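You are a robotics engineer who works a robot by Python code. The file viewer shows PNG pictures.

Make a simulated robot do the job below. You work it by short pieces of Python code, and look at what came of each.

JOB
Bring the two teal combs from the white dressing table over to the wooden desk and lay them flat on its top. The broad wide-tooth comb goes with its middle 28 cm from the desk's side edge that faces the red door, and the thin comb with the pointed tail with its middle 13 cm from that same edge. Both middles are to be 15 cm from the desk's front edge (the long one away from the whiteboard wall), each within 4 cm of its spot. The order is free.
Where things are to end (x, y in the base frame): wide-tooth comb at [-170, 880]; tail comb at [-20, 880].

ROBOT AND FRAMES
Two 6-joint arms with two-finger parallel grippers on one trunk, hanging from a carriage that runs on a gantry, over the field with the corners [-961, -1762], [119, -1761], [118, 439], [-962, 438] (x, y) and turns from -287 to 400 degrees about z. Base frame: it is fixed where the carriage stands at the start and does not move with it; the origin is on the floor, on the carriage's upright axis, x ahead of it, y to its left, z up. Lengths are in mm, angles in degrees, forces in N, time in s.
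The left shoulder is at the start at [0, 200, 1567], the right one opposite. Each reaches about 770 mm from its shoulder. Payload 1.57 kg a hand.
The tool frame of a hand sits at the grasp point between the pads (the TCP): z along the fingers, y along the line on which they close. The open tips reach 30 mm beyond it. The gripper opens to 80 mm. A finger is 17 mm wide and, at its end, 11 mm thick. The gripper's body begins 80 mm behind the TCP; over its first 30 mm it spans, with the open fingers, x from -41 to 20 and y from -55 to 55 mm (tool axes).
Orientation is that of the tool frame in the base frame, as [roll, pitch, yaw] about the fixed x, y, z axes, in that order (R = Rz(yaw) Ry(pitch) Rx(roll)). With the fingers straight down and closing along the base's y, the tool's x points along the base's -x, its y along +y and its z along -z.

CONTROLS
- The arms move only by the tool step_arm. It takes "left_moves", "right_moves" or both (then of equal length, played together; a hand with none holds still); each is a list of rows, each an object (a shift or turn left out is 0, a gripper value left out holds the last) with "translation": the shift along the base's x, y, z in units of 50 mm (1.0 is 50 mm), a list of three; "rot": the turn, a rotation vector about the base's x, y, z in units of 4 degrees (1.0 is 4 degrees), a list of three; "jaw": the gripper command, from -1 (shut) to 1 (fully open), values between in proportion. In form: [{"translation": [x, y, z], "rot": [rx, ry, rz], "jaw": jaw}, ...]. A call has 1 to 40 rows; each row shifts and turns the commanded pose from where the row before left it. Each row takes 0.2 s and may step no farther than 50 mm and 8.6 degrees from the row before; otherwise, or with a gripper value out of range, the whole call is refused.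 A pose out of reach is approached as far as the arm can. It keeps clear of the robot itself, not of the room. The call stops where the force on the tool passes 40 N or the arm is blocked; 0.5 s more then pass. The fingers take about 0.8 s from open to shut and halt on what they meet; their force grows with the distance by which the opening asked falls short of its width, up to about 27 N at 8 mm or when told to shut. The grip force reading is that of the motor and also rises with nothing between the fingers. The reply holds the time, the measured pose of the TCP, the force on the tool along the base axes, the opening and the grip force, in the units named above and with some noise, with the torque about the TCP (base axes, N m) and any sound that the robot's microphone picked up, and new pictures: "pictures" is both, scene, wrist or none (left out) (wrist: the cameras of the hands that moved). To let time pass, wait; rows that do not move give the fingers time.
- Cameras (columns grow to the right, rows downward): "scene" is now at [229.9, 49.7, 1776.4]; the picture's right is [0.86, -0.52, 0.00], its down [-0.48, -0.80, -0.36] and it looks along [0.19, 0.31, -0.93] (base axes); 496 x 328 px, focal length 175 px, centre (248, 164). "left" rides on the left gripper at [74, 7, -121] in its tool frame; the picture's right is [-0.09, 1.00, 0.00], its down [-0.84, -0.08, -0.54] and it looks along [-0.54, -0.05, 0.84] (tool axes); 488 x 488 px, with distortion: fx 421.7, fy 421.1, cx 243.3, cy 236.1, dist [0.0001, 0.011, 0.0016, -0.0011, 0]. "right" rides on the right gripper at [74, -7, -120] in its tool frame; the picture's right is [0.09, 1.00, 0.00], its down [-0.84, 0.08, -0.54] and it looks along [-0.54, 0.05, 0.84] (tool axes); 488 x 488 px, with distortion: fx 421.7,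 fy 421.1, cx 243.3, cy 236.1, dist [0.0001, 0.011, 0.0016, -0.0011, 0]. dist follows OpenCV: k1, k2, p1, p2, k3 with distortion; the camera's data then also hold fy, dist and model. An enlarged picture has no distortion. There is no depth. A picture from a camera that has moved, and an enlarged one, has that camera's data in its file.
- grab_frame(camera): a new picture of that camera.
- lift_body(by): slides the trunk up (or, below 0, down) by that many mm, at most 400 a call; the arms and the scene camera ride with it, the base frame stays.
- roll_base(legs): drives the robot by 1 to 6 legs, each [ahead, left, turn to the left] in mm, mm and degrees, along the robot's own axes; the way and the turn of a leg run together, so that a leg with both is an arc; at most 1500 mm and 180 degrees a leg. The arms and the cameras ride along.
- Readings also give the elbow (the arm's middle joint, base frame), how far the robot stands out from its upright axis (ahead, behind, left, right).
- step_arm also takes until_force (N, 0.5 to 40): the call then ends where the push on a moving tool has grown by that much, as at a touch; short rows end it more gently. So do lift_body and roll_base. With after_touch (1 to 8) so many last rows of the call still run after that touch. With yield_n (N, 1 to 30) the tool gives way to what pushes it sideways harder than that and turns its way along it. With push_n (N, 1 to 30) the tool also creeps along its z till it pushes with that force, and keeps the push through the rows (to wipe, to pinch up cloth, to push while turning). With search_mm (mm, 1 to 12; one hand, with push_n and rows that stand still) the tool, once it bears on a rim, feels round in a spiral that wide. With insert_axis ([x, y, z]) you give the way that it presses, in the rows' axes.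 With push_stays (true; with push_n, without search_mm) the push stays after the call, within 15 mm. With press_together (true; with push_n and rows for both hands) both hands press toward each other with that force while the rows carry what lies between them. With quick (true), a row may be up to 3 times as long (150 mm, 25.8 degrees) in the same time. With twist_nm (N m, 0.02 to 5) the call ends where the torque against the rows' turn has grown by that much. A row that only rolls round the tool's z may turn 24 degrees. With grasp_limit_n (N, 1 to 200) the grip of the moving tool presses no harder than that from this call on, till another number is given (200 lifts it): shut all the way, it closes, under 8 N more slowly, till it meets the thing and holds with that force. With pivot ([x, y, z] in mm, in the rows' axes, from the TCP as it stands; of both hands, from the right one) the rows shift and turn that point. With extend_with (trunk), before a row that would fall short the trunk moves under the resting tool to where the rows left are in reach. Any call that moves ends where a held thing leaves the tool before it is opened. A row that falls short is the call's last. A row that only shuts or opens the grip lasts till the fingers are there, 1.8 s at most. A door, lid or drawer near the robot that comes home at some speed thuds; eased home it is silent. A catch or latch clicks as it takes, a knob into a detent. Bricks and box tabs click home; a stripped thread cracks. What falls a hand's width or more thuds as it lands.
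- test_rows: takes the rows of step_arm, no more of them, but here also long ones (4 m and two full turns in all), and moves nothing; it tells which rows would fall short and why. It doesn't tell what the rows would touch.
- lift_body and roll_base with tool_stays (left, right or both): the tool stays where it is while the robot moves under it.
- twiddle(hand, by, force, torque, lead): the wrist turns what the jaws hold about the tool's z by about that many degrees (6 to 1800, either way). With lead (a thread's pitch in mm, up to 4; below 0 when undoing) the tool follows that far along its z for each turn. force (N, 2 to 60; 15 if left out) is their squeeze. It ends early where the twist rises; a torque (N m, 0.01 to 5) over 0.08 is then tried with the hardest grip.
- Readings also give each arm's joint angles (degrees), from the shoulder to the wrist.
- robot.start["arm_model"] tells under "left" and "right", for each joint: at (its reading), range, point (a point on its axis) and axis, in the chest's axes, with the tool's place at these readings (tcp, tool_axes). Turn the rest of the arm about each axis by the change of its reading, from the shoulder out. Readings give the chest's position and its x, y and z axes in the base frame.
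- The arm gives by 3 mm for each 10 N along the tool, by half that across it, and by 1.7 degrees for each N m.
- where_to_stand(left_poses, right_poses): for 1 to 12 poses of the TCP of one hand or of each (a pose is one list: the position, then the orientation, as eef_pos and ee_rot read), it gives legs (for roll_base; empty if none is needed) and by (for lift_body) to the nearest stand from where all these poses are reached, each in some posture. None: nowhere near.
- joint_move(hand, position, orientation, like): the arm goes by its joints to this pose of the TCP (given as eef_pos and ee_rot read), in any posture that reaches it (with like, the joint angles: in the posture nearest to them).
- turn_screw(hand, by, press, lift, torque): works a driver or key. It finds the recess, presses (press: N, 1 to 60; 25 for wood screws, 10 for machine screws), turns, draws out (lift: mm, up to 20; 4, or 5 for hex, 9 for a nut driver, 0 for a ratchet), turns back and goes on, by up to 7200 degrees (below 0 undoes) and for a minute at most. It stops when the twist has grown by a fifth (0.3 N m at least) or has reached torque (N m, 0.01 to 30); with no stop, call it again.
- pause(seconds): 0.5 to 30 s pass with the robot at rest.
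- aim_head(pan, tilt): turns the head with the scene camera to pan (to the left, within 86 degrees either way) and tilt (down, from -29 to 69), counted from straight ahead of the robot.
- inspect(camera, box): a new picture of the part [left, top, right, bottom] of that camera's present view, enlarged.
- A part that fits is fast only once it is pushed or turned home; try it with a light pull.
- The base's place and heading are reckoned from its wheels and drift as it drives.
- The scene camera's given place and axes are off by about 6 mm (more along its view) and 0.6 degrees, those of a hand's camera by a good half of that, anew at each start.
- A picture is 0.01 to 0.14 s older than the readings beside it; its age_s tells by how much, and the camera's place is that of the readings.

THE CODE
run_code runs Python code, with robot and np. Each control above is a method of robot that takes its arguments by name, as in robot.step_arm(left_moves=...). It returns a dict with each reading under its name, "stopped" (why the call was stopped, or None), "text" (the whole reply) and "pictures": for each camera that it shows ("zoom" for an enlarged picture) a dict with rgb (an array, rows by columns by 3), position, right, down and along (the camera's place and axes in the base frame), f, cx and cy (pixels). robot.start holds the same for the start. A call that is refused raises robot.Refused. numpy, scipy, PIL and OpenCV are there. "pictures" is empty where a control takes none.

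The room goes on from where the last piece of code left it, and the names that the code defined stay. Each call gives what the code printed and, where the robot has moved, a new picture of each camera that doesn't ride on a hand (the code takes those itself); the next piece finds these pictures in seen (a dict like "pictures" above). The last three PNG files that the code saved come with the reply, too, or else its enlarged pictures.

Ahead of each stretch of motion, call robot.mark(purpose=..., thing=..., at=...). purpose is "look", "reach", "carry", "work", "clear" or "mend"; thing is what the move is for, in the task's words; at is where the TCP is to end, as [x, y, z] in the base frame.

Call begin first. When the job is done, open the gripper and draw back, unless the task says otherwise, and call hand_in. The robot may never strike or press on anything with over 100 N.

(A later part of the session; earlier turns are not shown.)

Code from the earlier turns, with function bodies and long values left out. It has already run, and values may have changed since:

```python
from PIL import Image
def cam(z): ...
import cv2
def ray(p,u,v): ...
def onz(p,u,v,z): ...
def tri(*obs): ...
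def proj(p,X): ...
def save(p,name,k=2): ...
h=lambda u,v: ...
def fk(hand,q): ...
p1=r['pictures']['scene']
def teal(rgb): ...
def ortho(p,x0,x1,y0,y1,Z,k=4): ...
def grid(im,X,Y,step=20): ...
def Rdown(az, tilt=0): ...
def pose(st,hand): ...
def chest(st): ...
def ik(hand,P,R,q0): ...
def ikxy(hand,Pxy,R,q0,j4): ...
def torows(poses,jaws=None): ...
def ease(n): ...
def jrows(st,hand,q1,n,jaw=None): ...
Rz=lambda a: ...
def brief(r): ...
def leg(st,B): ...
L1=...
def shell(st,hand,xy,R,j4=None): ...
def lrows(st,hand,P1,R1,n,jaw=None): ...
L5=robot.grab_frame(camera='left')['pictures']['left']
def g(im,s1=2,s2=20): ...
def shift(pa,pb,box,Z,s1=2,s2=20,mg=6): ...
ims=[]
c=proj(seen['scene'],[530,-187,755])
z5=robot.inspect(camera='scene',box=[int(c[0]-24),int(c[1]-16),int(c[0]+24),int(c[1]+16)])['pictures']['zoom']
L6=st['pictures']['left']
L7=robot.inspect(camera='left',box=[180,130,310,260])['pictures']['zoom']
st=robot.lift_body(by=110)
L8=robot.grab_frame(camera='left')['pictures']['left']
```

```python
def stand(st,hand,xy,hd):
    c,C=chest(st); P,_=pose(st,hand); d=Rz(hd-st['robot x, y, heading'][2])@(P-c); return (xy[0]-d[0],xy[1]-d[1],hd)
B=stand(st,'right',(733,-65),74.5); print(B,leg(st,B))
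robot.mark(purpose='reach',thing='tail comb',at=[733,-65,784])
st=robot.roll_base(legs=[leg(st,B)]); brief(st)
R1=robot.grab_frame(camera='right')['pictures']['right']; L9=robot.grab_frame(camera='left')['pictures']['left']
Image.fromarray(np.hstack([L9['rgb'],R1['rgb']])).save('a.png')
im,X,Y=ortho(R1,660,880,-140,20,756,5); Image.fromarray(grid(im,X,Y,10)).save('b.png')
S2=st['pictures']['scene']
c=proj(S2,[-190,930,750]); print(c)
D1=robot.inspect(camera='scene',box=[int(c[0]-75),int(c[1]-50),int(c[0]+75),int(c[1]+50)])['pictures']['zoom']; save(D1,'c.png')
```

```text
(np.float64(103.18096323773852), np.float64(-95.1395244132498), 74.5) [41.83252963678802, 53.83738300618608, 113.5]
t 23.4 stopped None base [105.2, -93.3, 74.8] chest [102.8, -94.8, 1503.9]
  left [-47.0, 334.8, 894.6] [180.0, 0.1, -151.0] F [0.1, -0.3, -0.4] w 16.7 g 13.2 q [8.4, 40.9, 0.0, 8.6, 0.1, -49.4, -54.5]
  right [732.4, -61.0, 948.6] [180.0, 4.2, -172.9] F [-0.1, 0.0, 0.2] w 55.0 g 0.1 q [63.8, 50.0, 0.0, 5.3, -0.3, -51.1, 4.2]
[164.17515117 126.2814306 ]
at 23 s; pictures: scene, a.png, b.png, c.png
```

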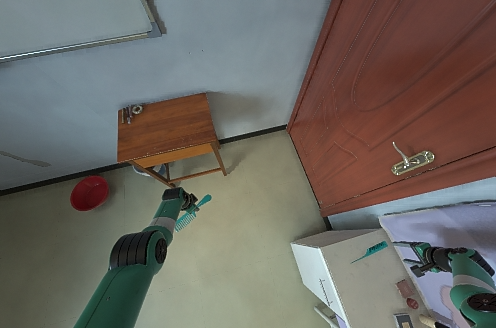

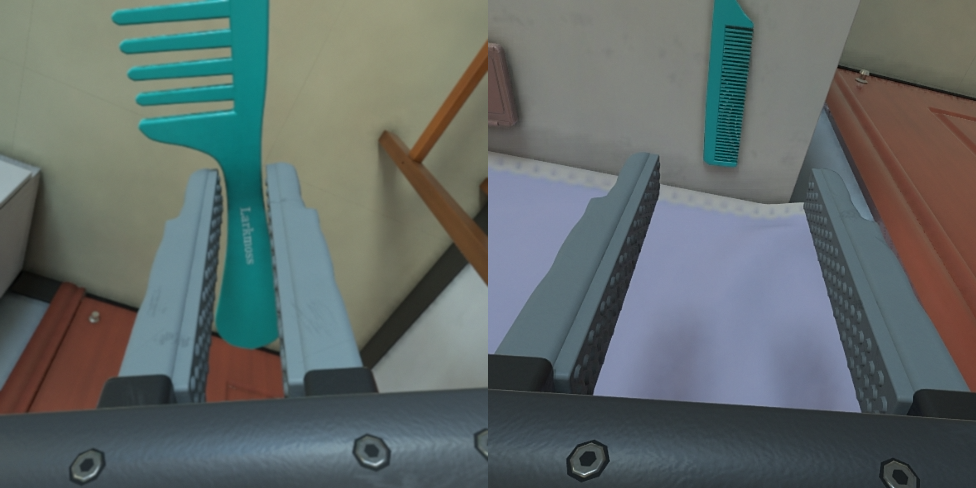

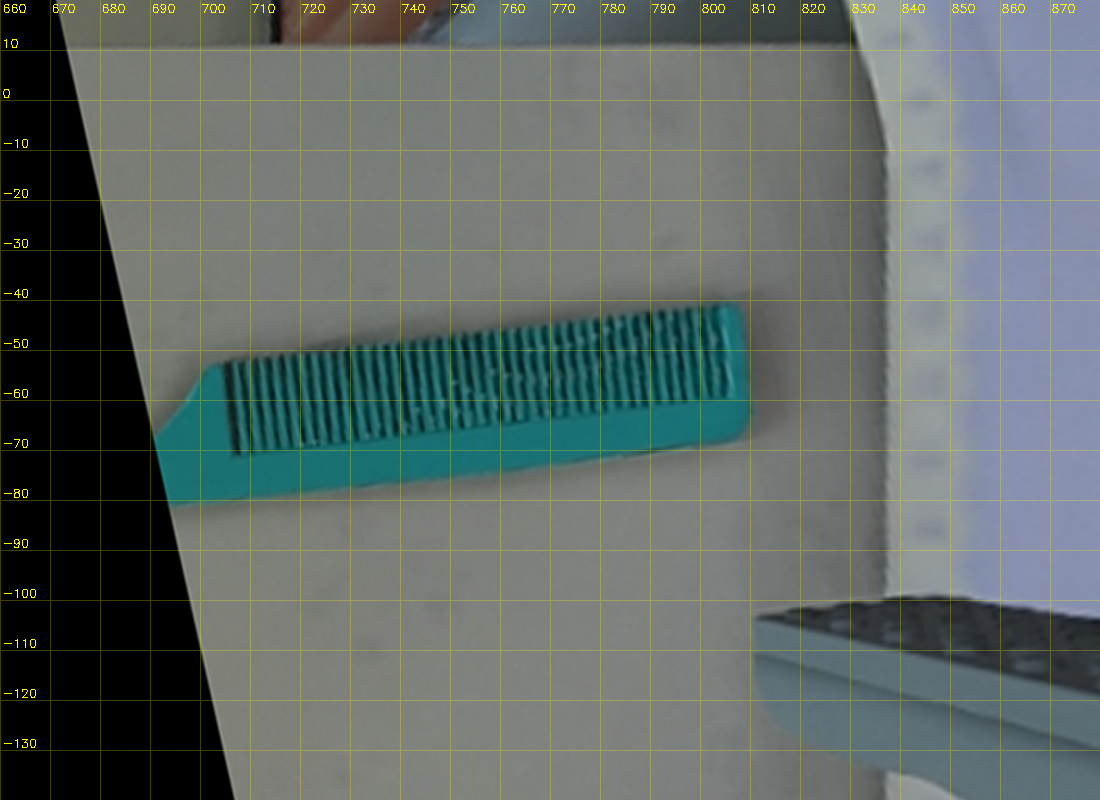

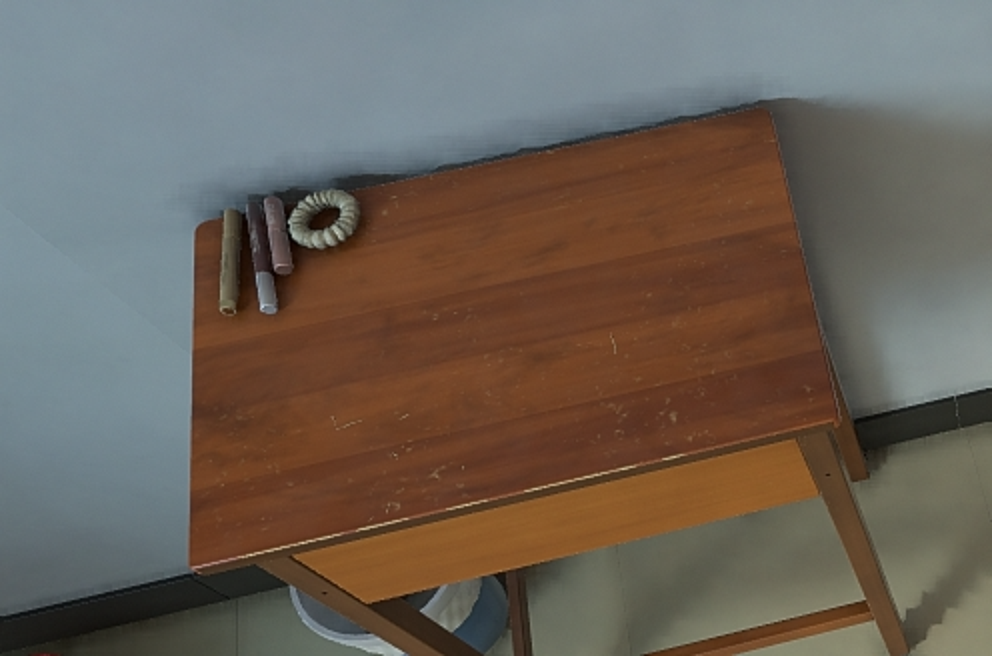

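```python
R1z=robot.inspect(camera='right',box=[150,0,330,180])['pictures']['zoom']
st=robot.lift_body(by=-152); brief(st)
R2=robot.grab_frame(camera='right')['pictures']['right']; save(R2,'a.png')
ims=[]
for p_ in (R1z,R2):
    im,X,Y=ortho(p_,650,850,-110,-10,756,5); ims.append(grid(im,X,Y,10))
Image.fromarray(np.vstack(ims)).save('b.png')
P,R=pose(st,'right')
for t in ([8.5,28.5,30],[8.5,-28.5,30],[-8.5,28.5,30],[-8.5,-28.5,30]): print(t,(proj(R2,P+R@np.array(t))+.5)*2-.5)
print('tip',P+R@[0,0,30])
```

```text
t 25.7 stopped None base [105.2, -93.3, 74.8] chest [102.7, -95.8, 1352.4]
  left [-46.2, 334.4, 742.5] [180.0, 0.1, -151.0] F [-1.0, 0.0, 0.6] w 16.7 g 13.4 q [8.4, 40.8, 0.0, 8.8, 0.1, -49.5, -54.5]
  right [733.3, -61.3, 799.0] [180.0, 4.3, -172.9] F [0.6, 0.0, -0.5] w 55.0 g 0.0 q [63.9, 50.0, 0.0, 5.4, -0.3, -51.1, 4.2]
[8.5, 28.5, 30] [630.39489785 354.14753824]
[8.5, -28.5, 30] [334.43627322 328.44459732]
[-8.5, 28.5, 30] [615.01357326 429.90023393]
[-8.5, -28.5, 30] [334.69567543 406.97987708]
tip [735.53211356 -61.02197556 769.08444599]
at 26 s; pictures: scene, a.png, b.png
```

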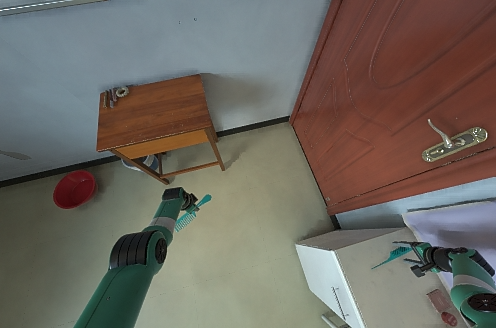

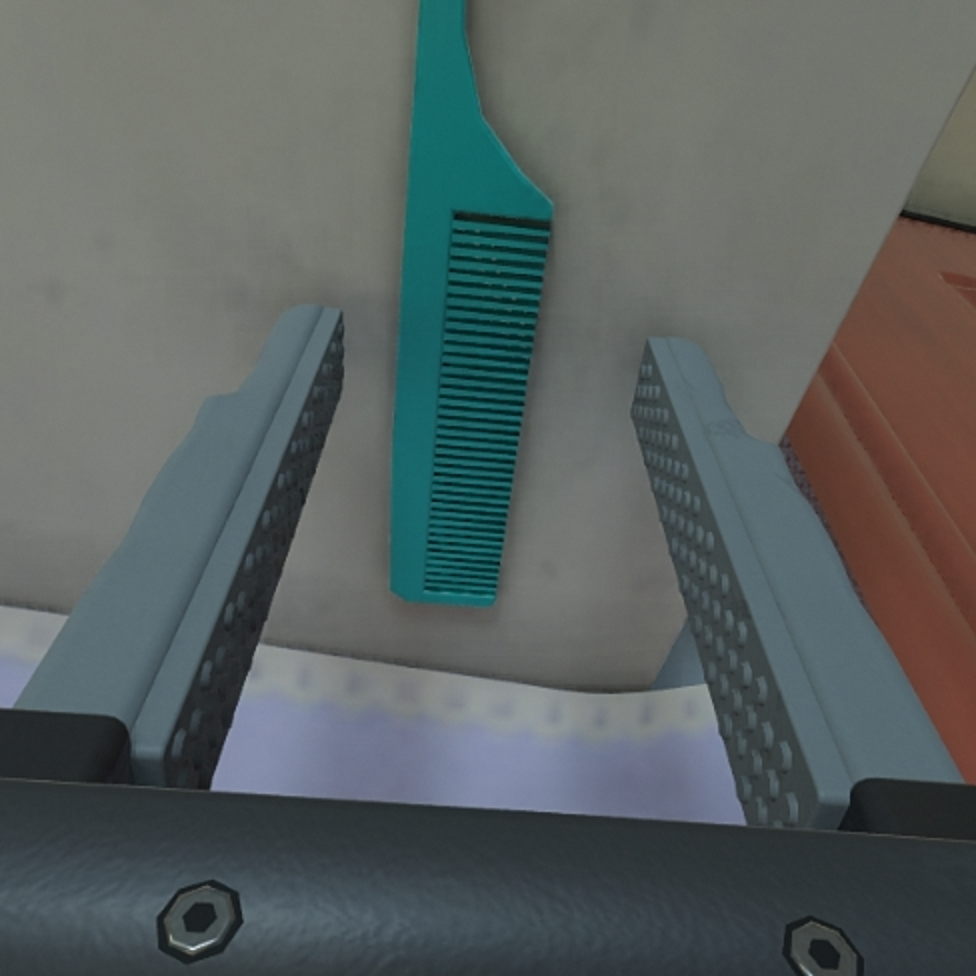

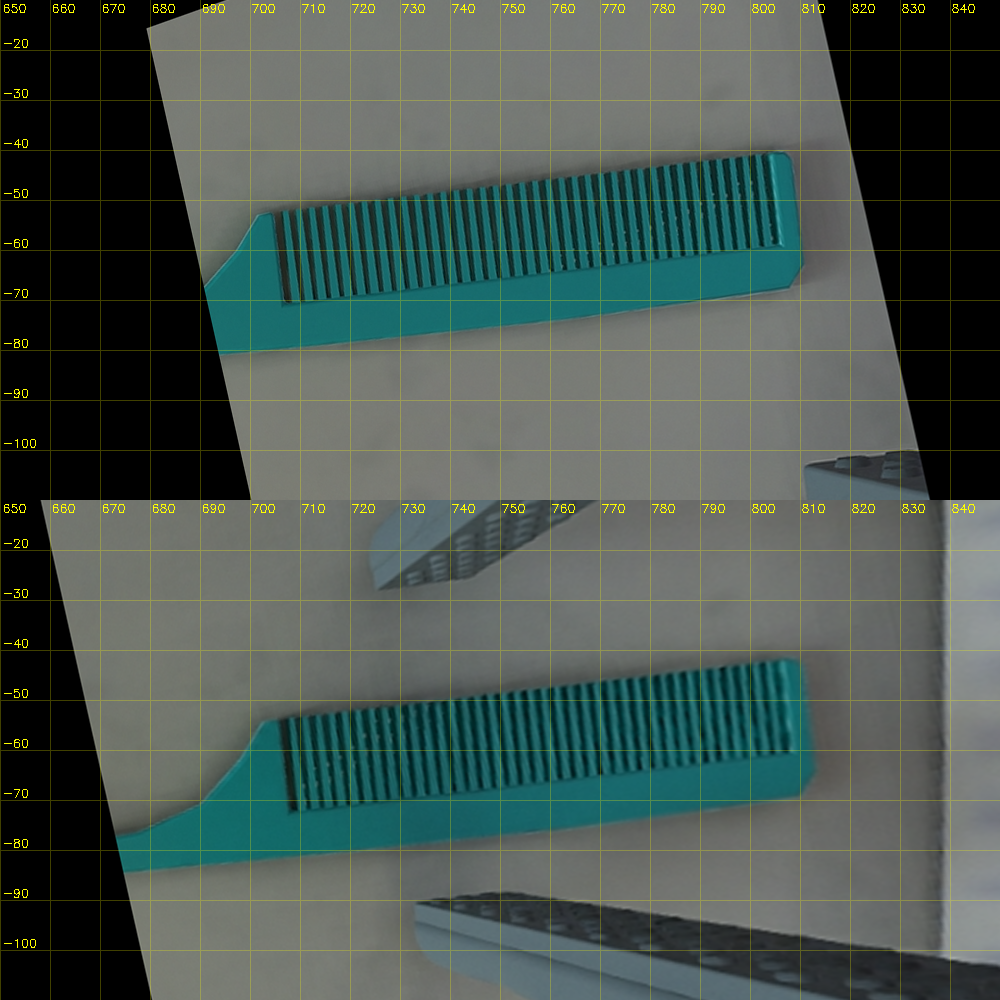

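```python
Rg=Rdown(6.7,3); q,Pg=shell(st,'right',(729.5,-67.5),Rg); print(q.round(1),Pg)
rows=lrows(st,'right',Pg,Rg,3); t=robot.test_rows(right_moves=rows)['text']; print(t)
if t.startswith('every'):
    robot.mark(purpose='reach',thing='tail comb',at=[729.5,-67.5,784])
    st=robot.step_arm(right_moves=rows,pictures='wrist'); brief(st)
    R3=st['pictures']['right']
    st=robot.lift_body(by=float(782-st['right_eef_pos'][2]),until_force=3); brief(st); print(st['right_torque'])
    R4=robot.grab_frame(camera='right')['pictures']['right']; save(R4,'a.png')
```

```text
[ 64.6  50.    0.    5.4  -0.2 -52.5   3.9] [729.49663888 -67.42636193 799.0054581 ]
every row is in reach
t 26.8 stopped None base [105.2, -93.3, 74.8] chest [102.7, -95.7, 1352.4]
  left [-46.1, 334.3, 742.3] [180.0, 0.1, -151.0] F [-0.2, -0.2, 0.8] w 16.7 g 13.3 q [8.4, 40.7, 0.0, 9.0, 0.1, -49.6, -54.5]
  right [728.2, -67.1, 798.1] [-180.0, 3.1, -173.2] F [-0.2, 0.2, -0.5] w 55.0 g 0.0 q [64.6, 49.7, 0.0, 5.9, -0.3, -52.6, 4.0]
t 28.5 stopped the force on the tool changed by as much as was asked; the commanded pose is now the measured one base [105.2, -93.3, 74.8] chest [103.0, -95.2, 1338.8]
  left [-45.4, 333.8, 728.3] [180.0, 0.1, -151.0] F [0.1, -0.6, -1.1] w 16.7 g 12.9 q [8.4, 40.8, 0.0, 8.7, 0.1, -49.4, -54.5]
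  right [727.9, -66.4, 784.0] [-180.0, 3.1, -173.2] F [-0.4, -0.2, 1.2] w 55.0 g 0.0 q [64.5, 49.6, 0.0, 6.3, -0.3, -53.0, 4.0]
[0.02, 0.01, 0.03]
at 29 s; pictures: scene, a.png
```

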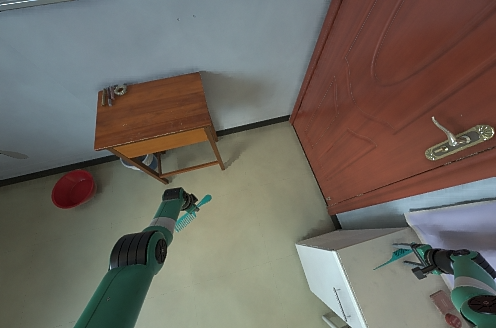

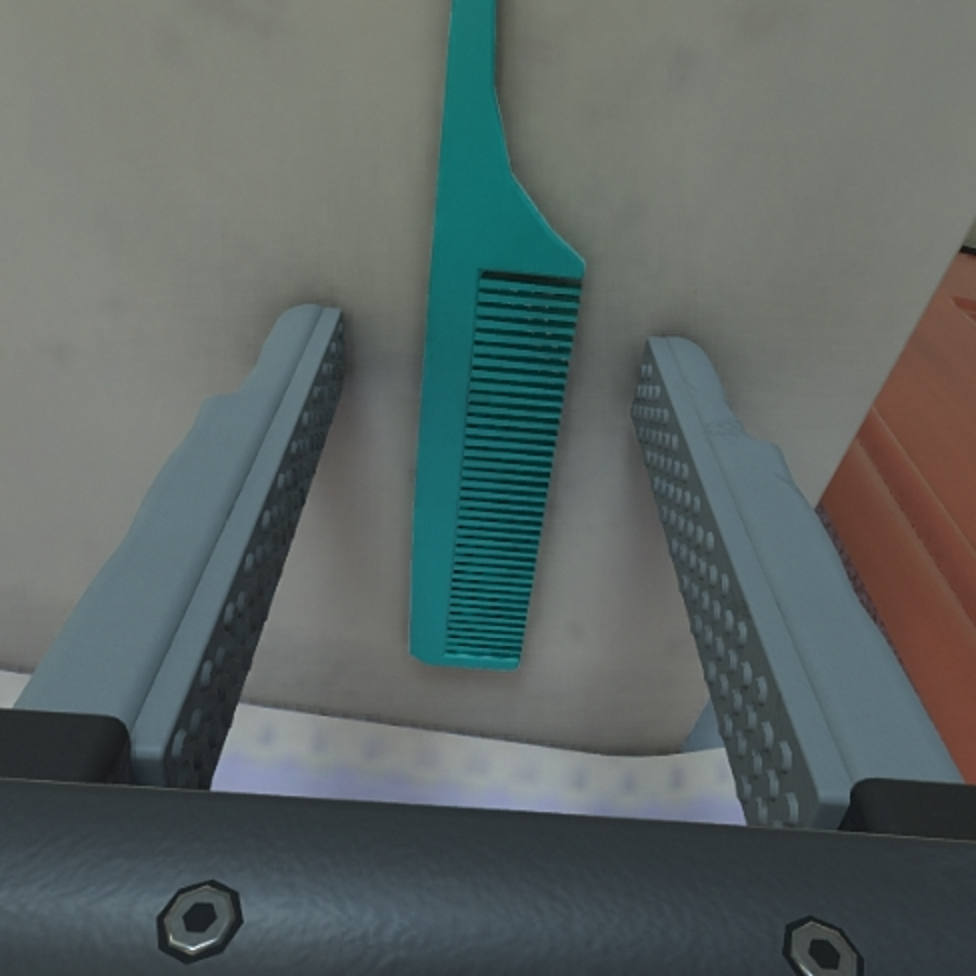

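```python
st=robot.step_arm(right_moves=[{'jaw':-1}],grasp_limit_n=13,pictures='wrist'); brief(st)
R5=st['pictures']['right']; save(R5,'a.png')
S3=robot.grab_frame(camera='scene')['pictures']['scene']
c=proj(S3,[-190,930,750])
D2=robot.inspect(camera='scene',box=[int(c[0]-75),int(c[1]-50),int(c[0]+75),int(c[1]+50)])['pictures']['zoom']; save(D2,'c.png')
```

```text
t 30.3 stopped None base [105.2, -93.3, 74.8] chest [102.9, -95.2, 1338.9]
  left [-45.6, 333.7, 728.6] [180.0, 0.1, -151.0] F [0.6, -0.8, -1.2] w 16.7 g 13.0 q [8.4, 41.1, 0.0, 8.0, 0.1, -49.0, -54.5]
  right [727.9, -66.5, 784.0] [-180.0, 3.1, -173.2] F [0.2, 0.1, 0.7] w 26.8 g 11.6 q [64.6, 49.7, 0.0, 6.1, -0.3, -52.8, 4.0]
at 30 s; pictures: scene, a.png, c.png
```

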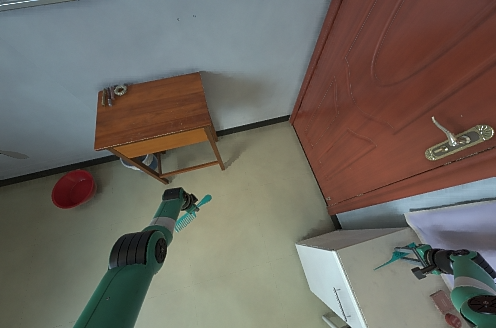

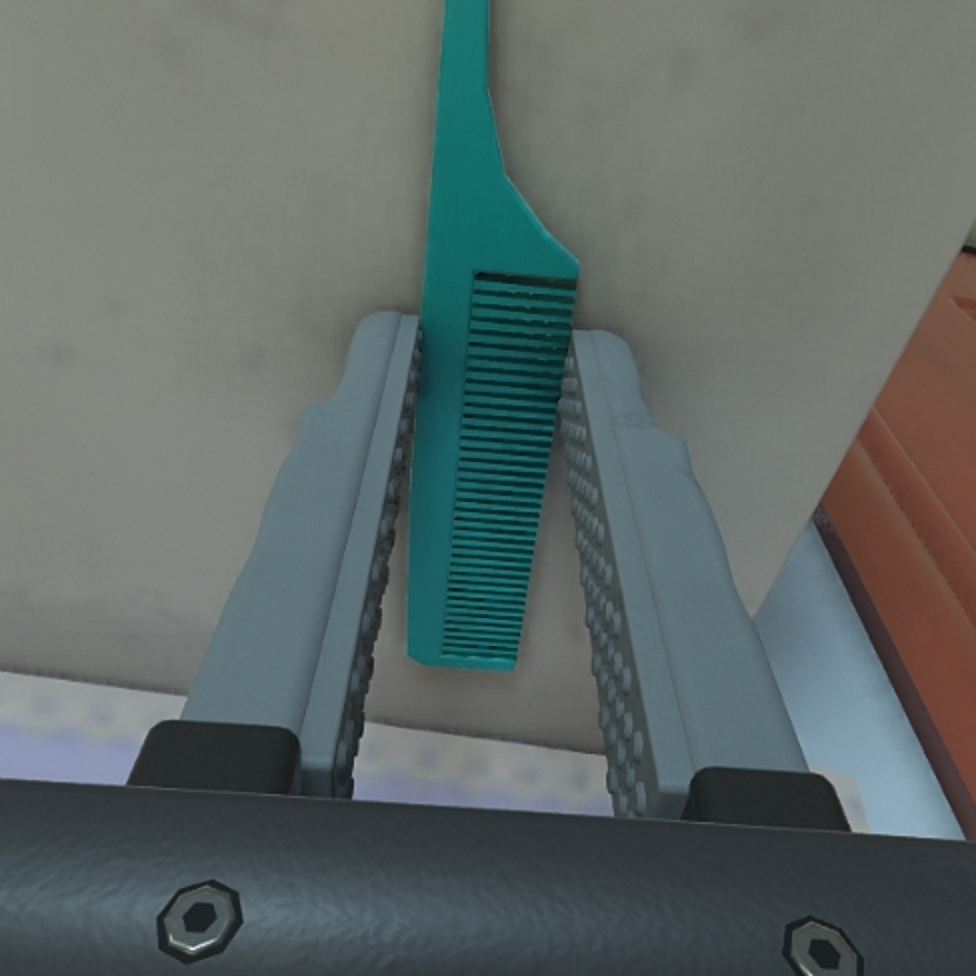

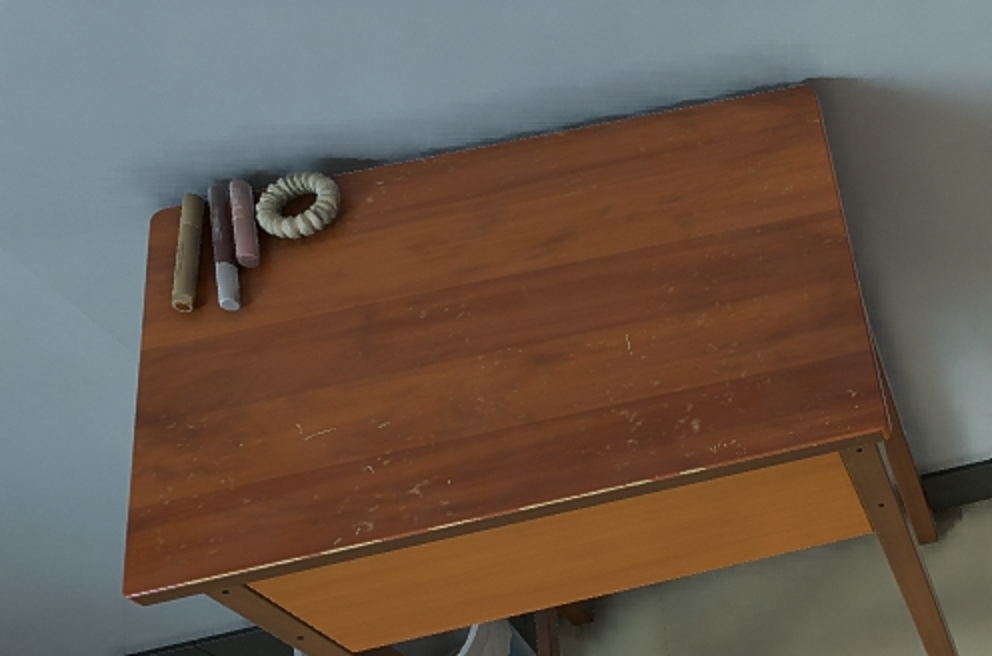

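```python
GR=pose(st,'right')
for a,b in [((615,352),(631,355)),((335,427),(303,437)),((191,570),(123,596)),((838,421),(887,431)),((769,107),(817,85)),((197,224),(150,213)),((672,415),(695,425))]:
    print(tri((D1,*h(*a)),(D2,*h(*b))), onz(D1,*h(*a),760).round(0), onz(D2,*h(*b),760).round(0))
im,X,Y=ortho(D1,-540,180,680,1180,760,1.5); Image.fromarray(grid(im,X,Y,50)).save('b.png')
print('handle',tri((p1,541/3,330/3),(S2,393.5,143)),tri((p1,600/3,325/3),(S2,408,162)))
```

```text
(array([-78.3, 867.2, 759.5]), [0.5, 0.5]) [-78. 867. 760.] [-79. 867. 760.]
(array([-340.6,  846.6,  767.3]), [0.0, 0.0]) [-345.  852.  760.] [-345.  853.  760.]
(array([-455.9,  718.1,  787.6]), [0.2, 0.2]) [-475.  735.  760.] [-478.  739.  760.]
(array([117.5, 730.6, 767.4]), [0.9, 0.9]) [118. 735. 760.] [116. 736. 760.]
(array([ 121.5, 1127.8,  766.7]), [1.0, 1.0]) [ 120. 1135.  760.] [ 122. 1136.  760.]
(array([-464. , 1114.7,  776.3]), [1.6, 1.6]) [-474. 1132.  760.] [-479. 1134.  760.]
(array([-33.9, 781.2, 761.7]), [0.6, 0.6]) [-34. 782. 760.] [-35. 782. 760.]
handle (array([ 827.1,  333.6, 1086.4]), [4.4, 4.4]) (array([ 857.9,  247.5, 1063.1]), [5.8, 5.8])
at 30 s; pictures: b.png
```

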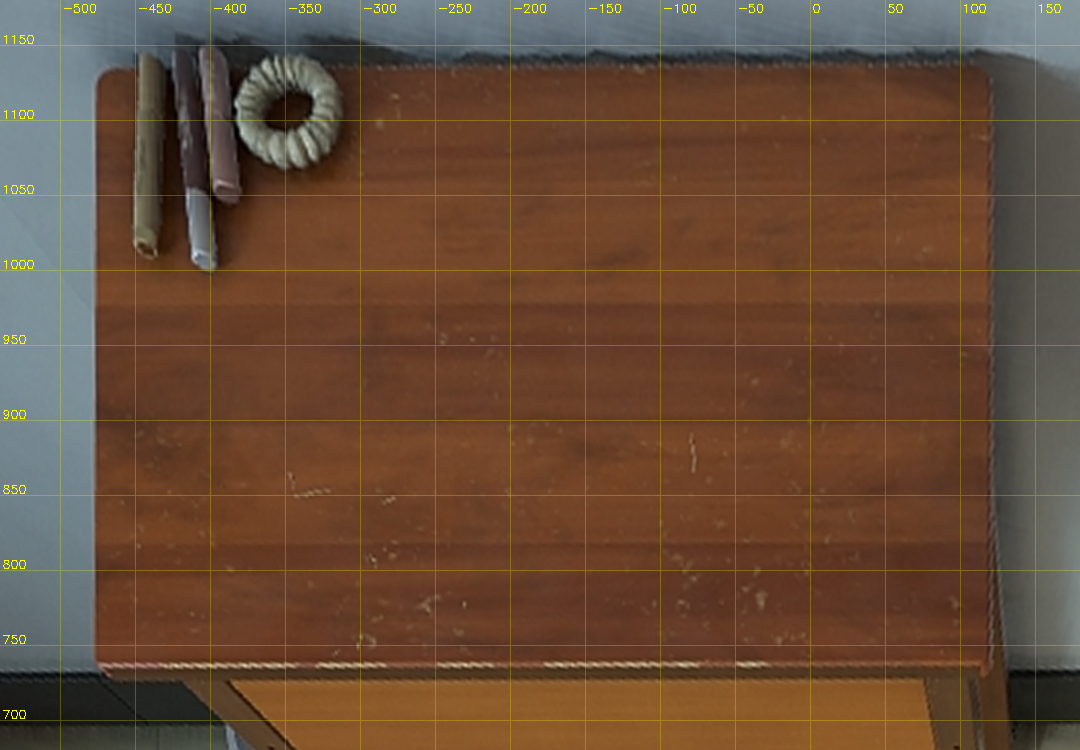

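```python
robot.mark(purpose='carry',thing='tail comb',at=[728,-66,884])
st=robot.lift_body(by=100); brief(st)
R6=robot.grab_frame(camera='right')['pictures']['right']; L9=robot.grab_frame(camera='left')['pictures']['left']
Image.fromarray(np.hstack([L9['rgb'],R6['rgb']])).save('a.png')
B3=(0,435,74.8); c,C=chest(st)
Rg=Rdown(90); q,Pg=shell(st,'left',(-180-B3[0]+c[0],897-B3[1]+c[1]),Rg,6); print(q.round(1),Pg)
rows=lrows(st,'left',Pg,Rg,12); print(robot.test_rows(left_moves=rows)['text'])
```

```text
t 32.2 stopped None base [105.2, -93.3, 74.8] chest [103.1, -95.5, 1440.8]
  left [-47.7, 333.4, 828.0] [180.0, 0.1, -151.0] F [-0.1, 0.9, -0.3] w 16.7 g 13.4 q [8.5, 40.6, 0.0, 9.0, 0.1, -49.5, -54.6]
  right [727.0, -66.7, 883.9] [-180.0, 3.1, -173.2] F [-0.6, 0.3, 0.0] w 26.8 g 11.9 q [64.5, 49.4, 0.0, 6.5, -0.2, -53.0, 4.0]
[ 13.   46.9   0.    6.    0.  -52.9   1.9] [-76.88906077 366.47179194 862.76847244]
every row is in reach
at 32 s; pictures: scene, a.png
```

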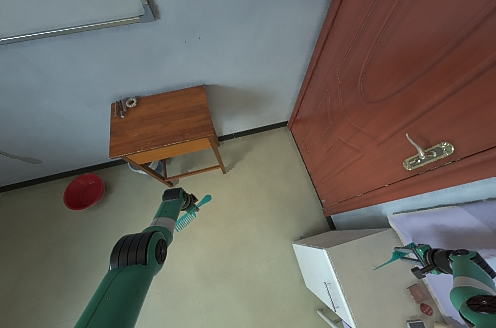

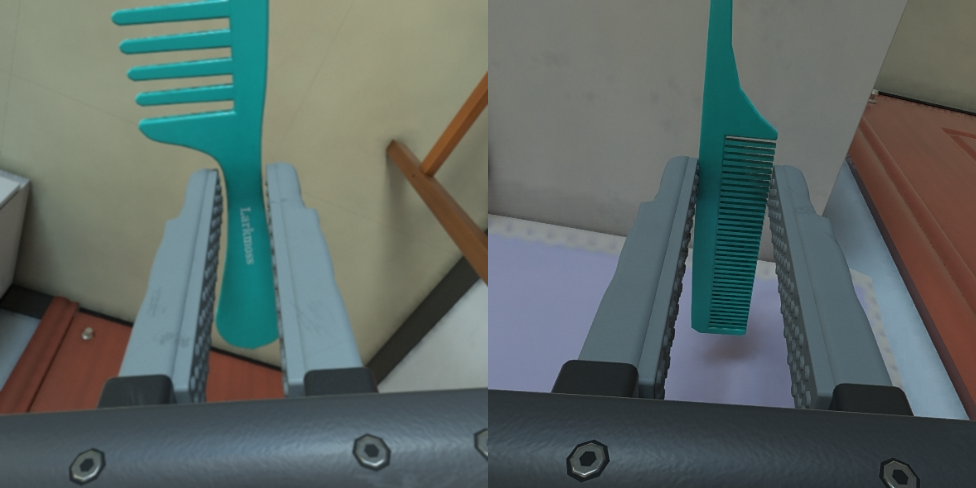

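```python
robot.mark(purpose='carry',thing='wide-tooth comb',at=[-180,897,790])
st=robot.step_arm(left_moves=rows); brief(st)
if not st['stopped'] and st['left_width']>14:
    B=stand(st,'left',(-180,897),74.8); B=(B[0],min(B[1],436),B[2]); print(B)
    st=robot.roll_base(legs=[leg(st,B)]); brief(st)
    S4=st['pictures']['scene']
    R6=robot.grab_frame(camera='right')['pictures']['right']; L10=robot.grab_frame(camera='left')['pictures']['left']
    Image.fromarray(np.hstack([L10['rgb'],R6['rgb']])).save('a.png')
    c=proj(S4,[-170,930,760])
    D3=robot.inspect(camera='scene',box=[int(c[0]-90),int(c[1]-60),int(c[0]+90),int(c[1]+60)])['pictures']['zoom']
    im,X,Y=ortho(D3,-540,180,680,1180,760,1.5); Image.fromarray(grid(im,X,Y,50)).save('b.png')
    im,X,Y=ortho(L10,-540,180,680,1180,760,1.5); Image.fromarray(grid(im,X,Y,50)).save('c.png')
```

```text
t 35.2 stopped None base [105.2, -93.3, 74.8] chest [103.1, -95.5, 1440.9]
  left [-76.7, 368.8, 863.9] [-180.0, 0.1, -90.0] F [0.5, -0.5, -0.5] w 16.7 g 13.1 q [13.0, 47.3, 0.0, 5.3, 0.0, -52.5, 1.9]
  right [728.3, -67.1, 884.5] [-180.0, 3.1, -173.2] F [-0.3, 0.0, 0.1] w 26.8 g 12.3 q [64.5, 49.6, 0.0, 6.4, -0.3, -53.0, 4.0]
(np.float64(-0.19999999999998863), np.float64(432.7), 74.8)
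t 38.5 stopped None base [-4.2, 412.0, 74.6] chest [-3.8, 411.0, 1439.7]
  left [-180.5, 875.8, 865.4] [180.0, 0.1, -90.4] F [-0.1, -0.7, 0.5] w 16.7 g 12.8 q [13.0, 47.3, 0.0, 5.3, 0.0, -52.5, 1.9]
  right [622.0, 435.7, 884.7] [-180.0, 3.0, -173.7] F [-1.0, -0.2, 0.6] w 26.8 g 11.9 q [64.5, 49.6, 0.0, 6.4, -0.2, -53.0, 4.0]
at 38 s; pictures: scene, a.png, b.png, c.png
```

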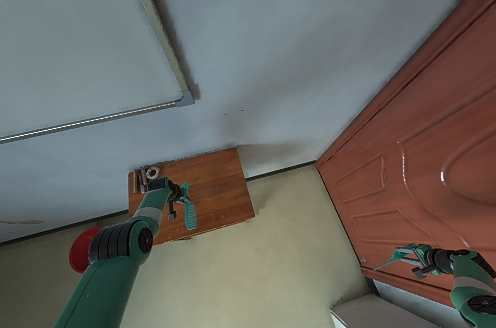

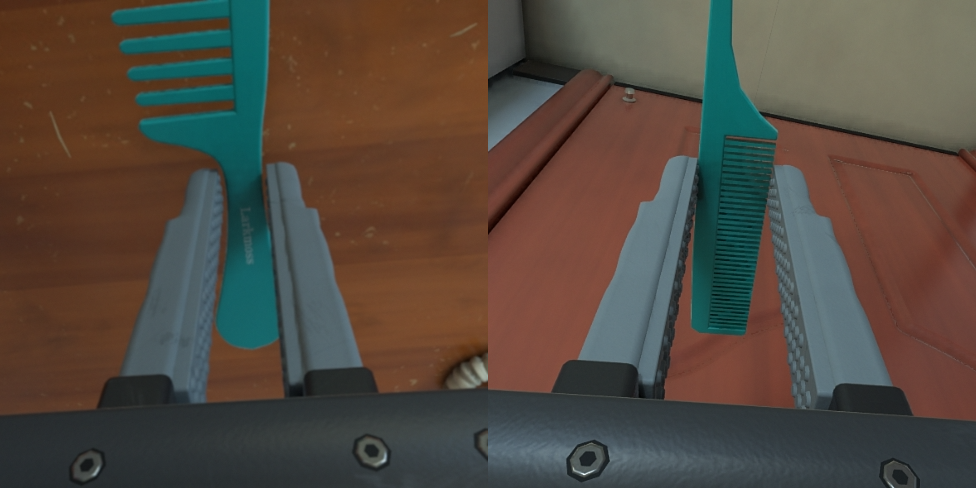

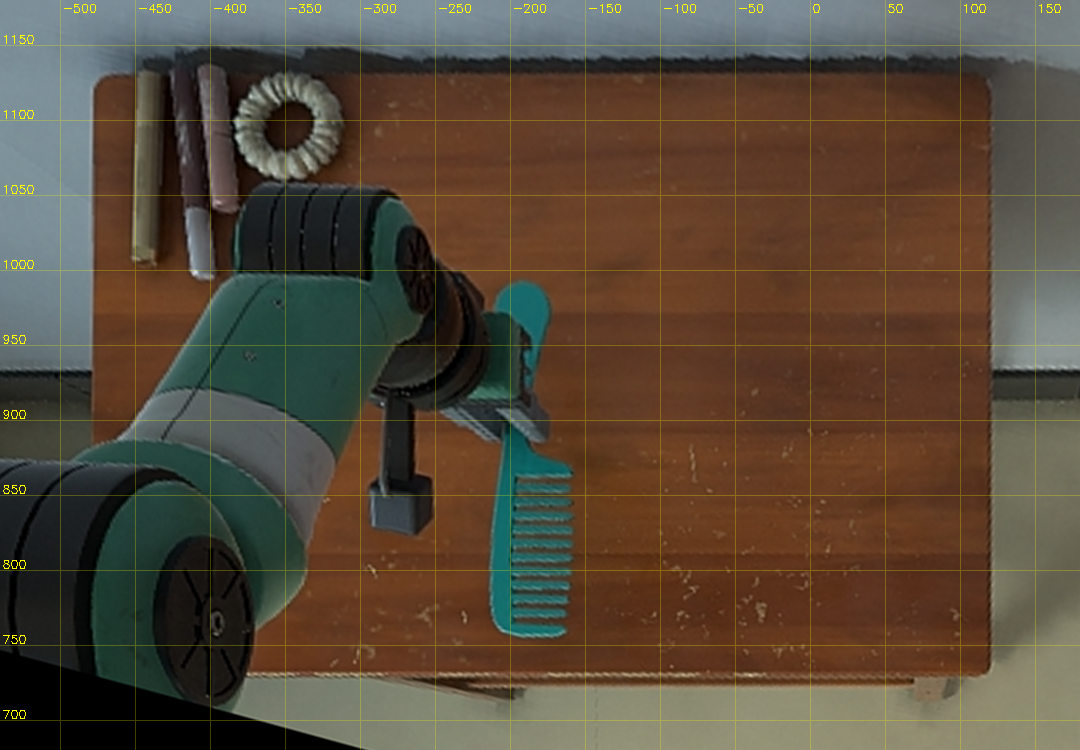

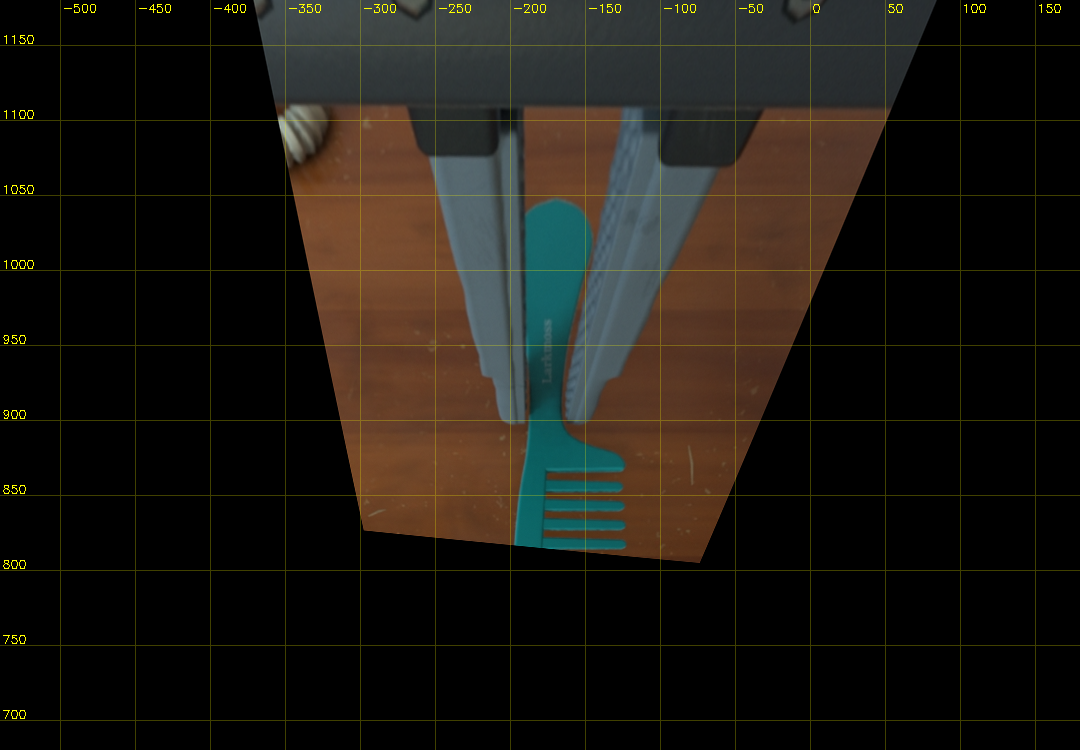

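```python
print(st['text'][:200],'...',st['text'][-300:])
Rg=Rdown(90); q,Pg=shell(st,'left',(-173,893),Rg,3.4); print(q.round(1),Pg)
rows=lrows(st,'left',Pg,Rg,4); t=robot.test_rows(left_moves=rows)['text']; print(t)
if t.startswith('every'):
    robot.mark(purpose='carry',thing='wide-tooth comb',at=[-173,893,790])
    st=robot.step_arm(left_moves=rows,pictures='wrist'); brief(st); L11=st['pictures']['left']
    st=robot.lift_body(by=float(812-st['left_eef_pos'][2])); brief(st)
    L12=robot.grab_frame(camera='left')['pictures']['left']; save(L12,'a.png')
    for Z in (750,755,760,765,770):
        print(Z,shift(L10,L12,(-88,-72,855,888),Z),shift(L10,L12,(-262,-240,940,962),Z))
    ims=[]
    for p_ in (L10,L12):
        im,X,Y=ortho(p_,-320,-40,820,1000,760,3); ims.append(grid(im,X,Y,20))
    Image.fromarray(np.vstack(ims)).save('b.png')
```

```text
time: 38.5
left_eef_pos: [-180.5, 875.8, 865.4]
left_ee_rot: [180.0, 0.1, -90.4]
left_contact_force: [-0.1, -0.7, 0.5]
left_torque: [-0.01, 0.0, -0.02]
left_width: 16.7
left_grasp_force: 12.8
left_joi ...  [436.8, 404.0, 1268.5]
trunk travel left (down, up): [-439.0, 197.0]
robot x, y, heading: [-4.2, 412.0, 74.6]
stands out: [447.0, 94.0, 337.0, 637.0]
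chest position: [-3.8, 411.0, 1439.7]
chest axes: [[0.2633, 0.9647, 0.0001], [-0.9647, 0.2633, 0.0], [0.0, -0.0001, 1.0]]
head pan, tilt: [0.0, 68.0]
[ 12.1  51.3   0.    3.4   0.  -54.7   3.2] [-173.0333701   892.90319334  888.82963996]
every row is in reach
t 39.8 stopped stopped in row 4 (left hand): the held thing left the tool; the commanded pose is now the measured one base [-4.3, 412.5, 74.6] chest [-3.9, 411.4, 1439.7]
  left [-173.6, 892.2, 888.1] [-179.9, 0.1, -90.0] F [0.1, -0.5, -0.4] w 0.0 g 0.1 q [12.2, 51.6, 0.0, 2.2, 0.0, -53.7, 3.1]
  right [621.8, 436.1, 884.7] [-180.0, 3.0, -173.7] F [-1.0, -0.3, -0.3] w 26.8 g 12.4 q [64.5, 49.6, 0.0, 6.4, -0.3, -53.0, 4.0]
t 41.4 stopped None base [-4.3, 412.5, 74.6] chest [-3.9, 411.4, 1363.7]
  left [-173.1, 892.5, 810.8] [-179.9, 0.1, -90.0] F [0.1, -0.7, 0.6] w 0.0 g 0.0 q [12.2, 51.2, 0.0, 3.0, 0.0, -54.1, 3.0]
  right [622.0, 436.9, 808.5] [-180.0, 3.0, -173.7] F [0.6, -0.3, 0.9] w 26.8 g 12.2 q [64.5, 49.4, 0.0, 6.8, -0.3, -53.2, 4.1]
750 (-2.6, -0.4, 0.43) (2.6, -2.8, 0.97)
755 (-2.0, -3.4, 0.55) (2.0, -2.2, 0.98)
760 (-1.4, -2.6, 0.5) (1.2, -1.6, 0.98)
765 (-0.8, -2.6, 0.46) (0.6, -1.2, 0.98)
770 (-0.2, -2.6, 0.41) (0.0, -0.6, 0.98)
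at 41 s; pictures: scene, a.png, b.png
```

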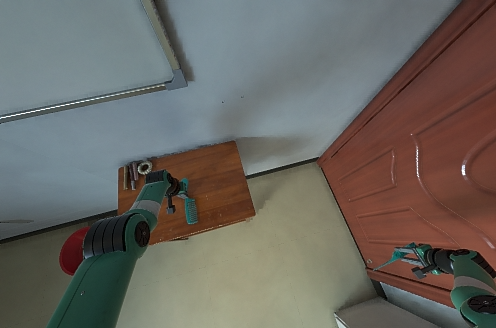

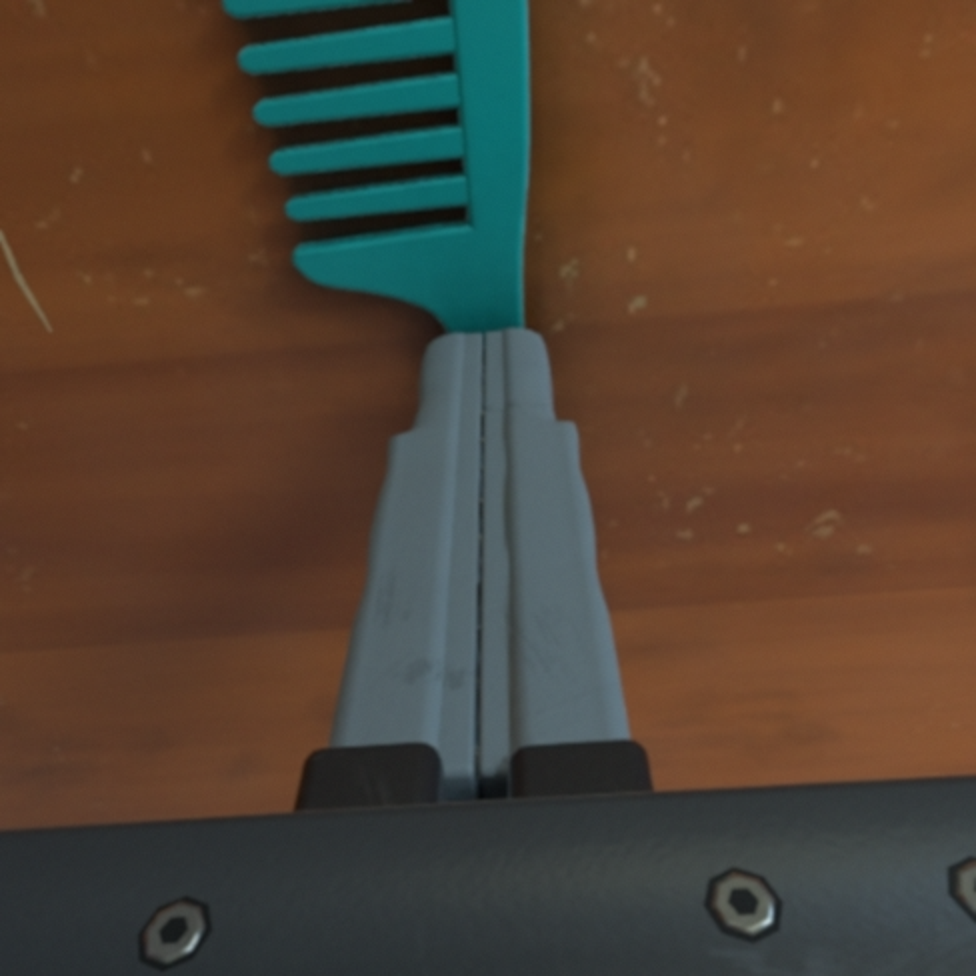

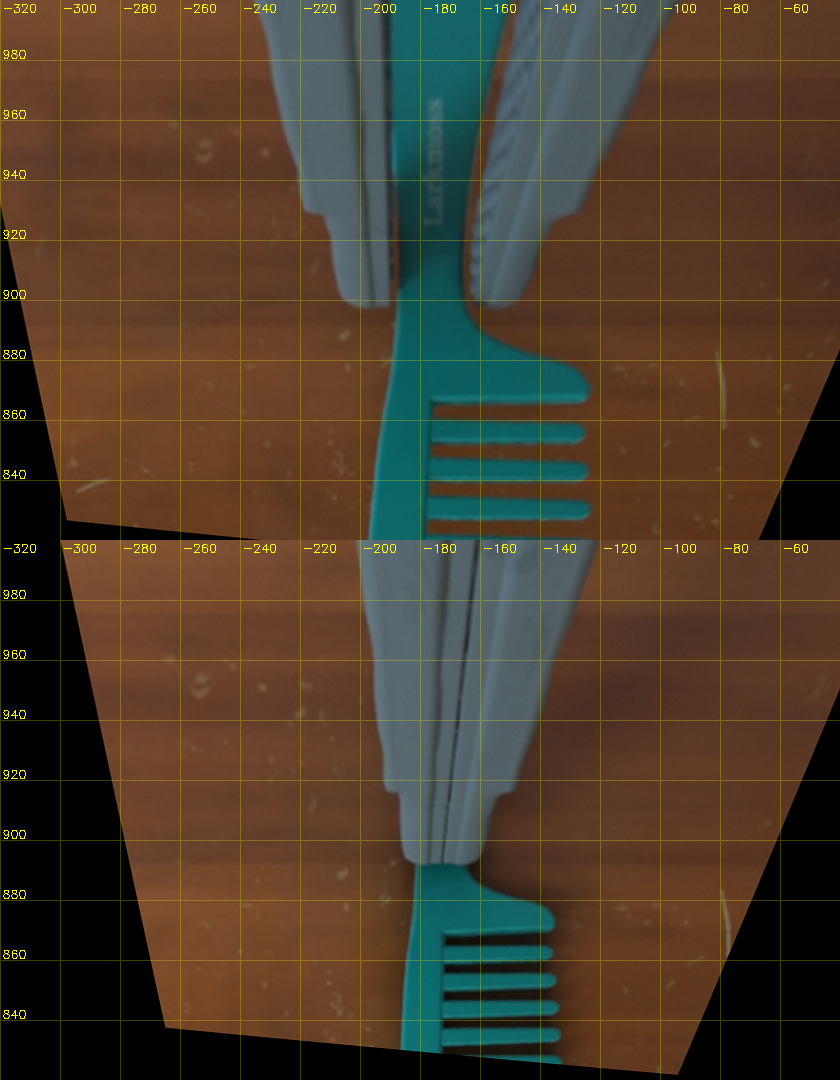

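```python
S5=seen['scene']; c=proj(S5,[-90,910,770])
D4=robot.inspect(camera='scene',box=[int(c[0]-78),int(c[1]-52),int(c[0]+78),int(c[1]+52)])['pictures']['zoom']
im,X,Y=ortho(D4,-380,160,700,1160,771,2); Image.fromarray(grid(im,X,Y,50)).save('b.png')
R7=robot.grab_frame(camera='right')['pictures']['right']
def sub(a,b,box):
    x0,y0,x1,y1=box
    A=cv2.cvtColor(a['rgb'],cv2.COLOR_RGB2LAB)[...,1].astype(np.float32); Bq=cv2.cvtColor(b['rgb'],cv2.COLOR_RGB2LAB)[...,1].astype(np.float32)
    A=cv2.resize(A[y0:y1,x0:x1],None,fx=6,fy=6,interpolation=cv2.INTER_CUBIC); Bq=cv2.resize(Bq[y0-5:y1+5,x0-5:x1+5],None,fx=6,fy=6,interpolation=cv2.INTER_CUBIC)
    _,v,_,l=cv2.minMaxLoc(cv2.matchTemplate(Bq,A,cv2.TM_CCOEFF_NORMED)); return round(l[0]/6-5,2),round(l[1]/6-5,2),round(v,2)
print('right',sub(R5,R7,(250,90,300,145)),sub(R5,R7,(200,315,265,340)))
print('left',[(sub(L6,p_,(105,8,200,150)),sub(L6,p_,(215,320,275,355))) for p_ in (L8,L9,L10)])
Image.fromarray(np.hstack([R5['rgb'][60:360,160:330],R7['rgb'][60:360,160:330]])).resize((1020,900),Image.BICUBIC).save('a.png')
save(L11,'c.png',1)
```

```text
right (-0.5, -0.67, 0.94) (-0.17, -0.17, 0.99)
left [((-0.17, -0.17, 0.99), (0.33, 0.0, 1.0)), ((0.17, -1.17, 0.98), (0.83, -0.33, 0.98)), ((0.17, -0.67, 0.99), (1.0, 0.17, 1.0))]
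at 41 s; pictures: b.png, a.png, c.png
```

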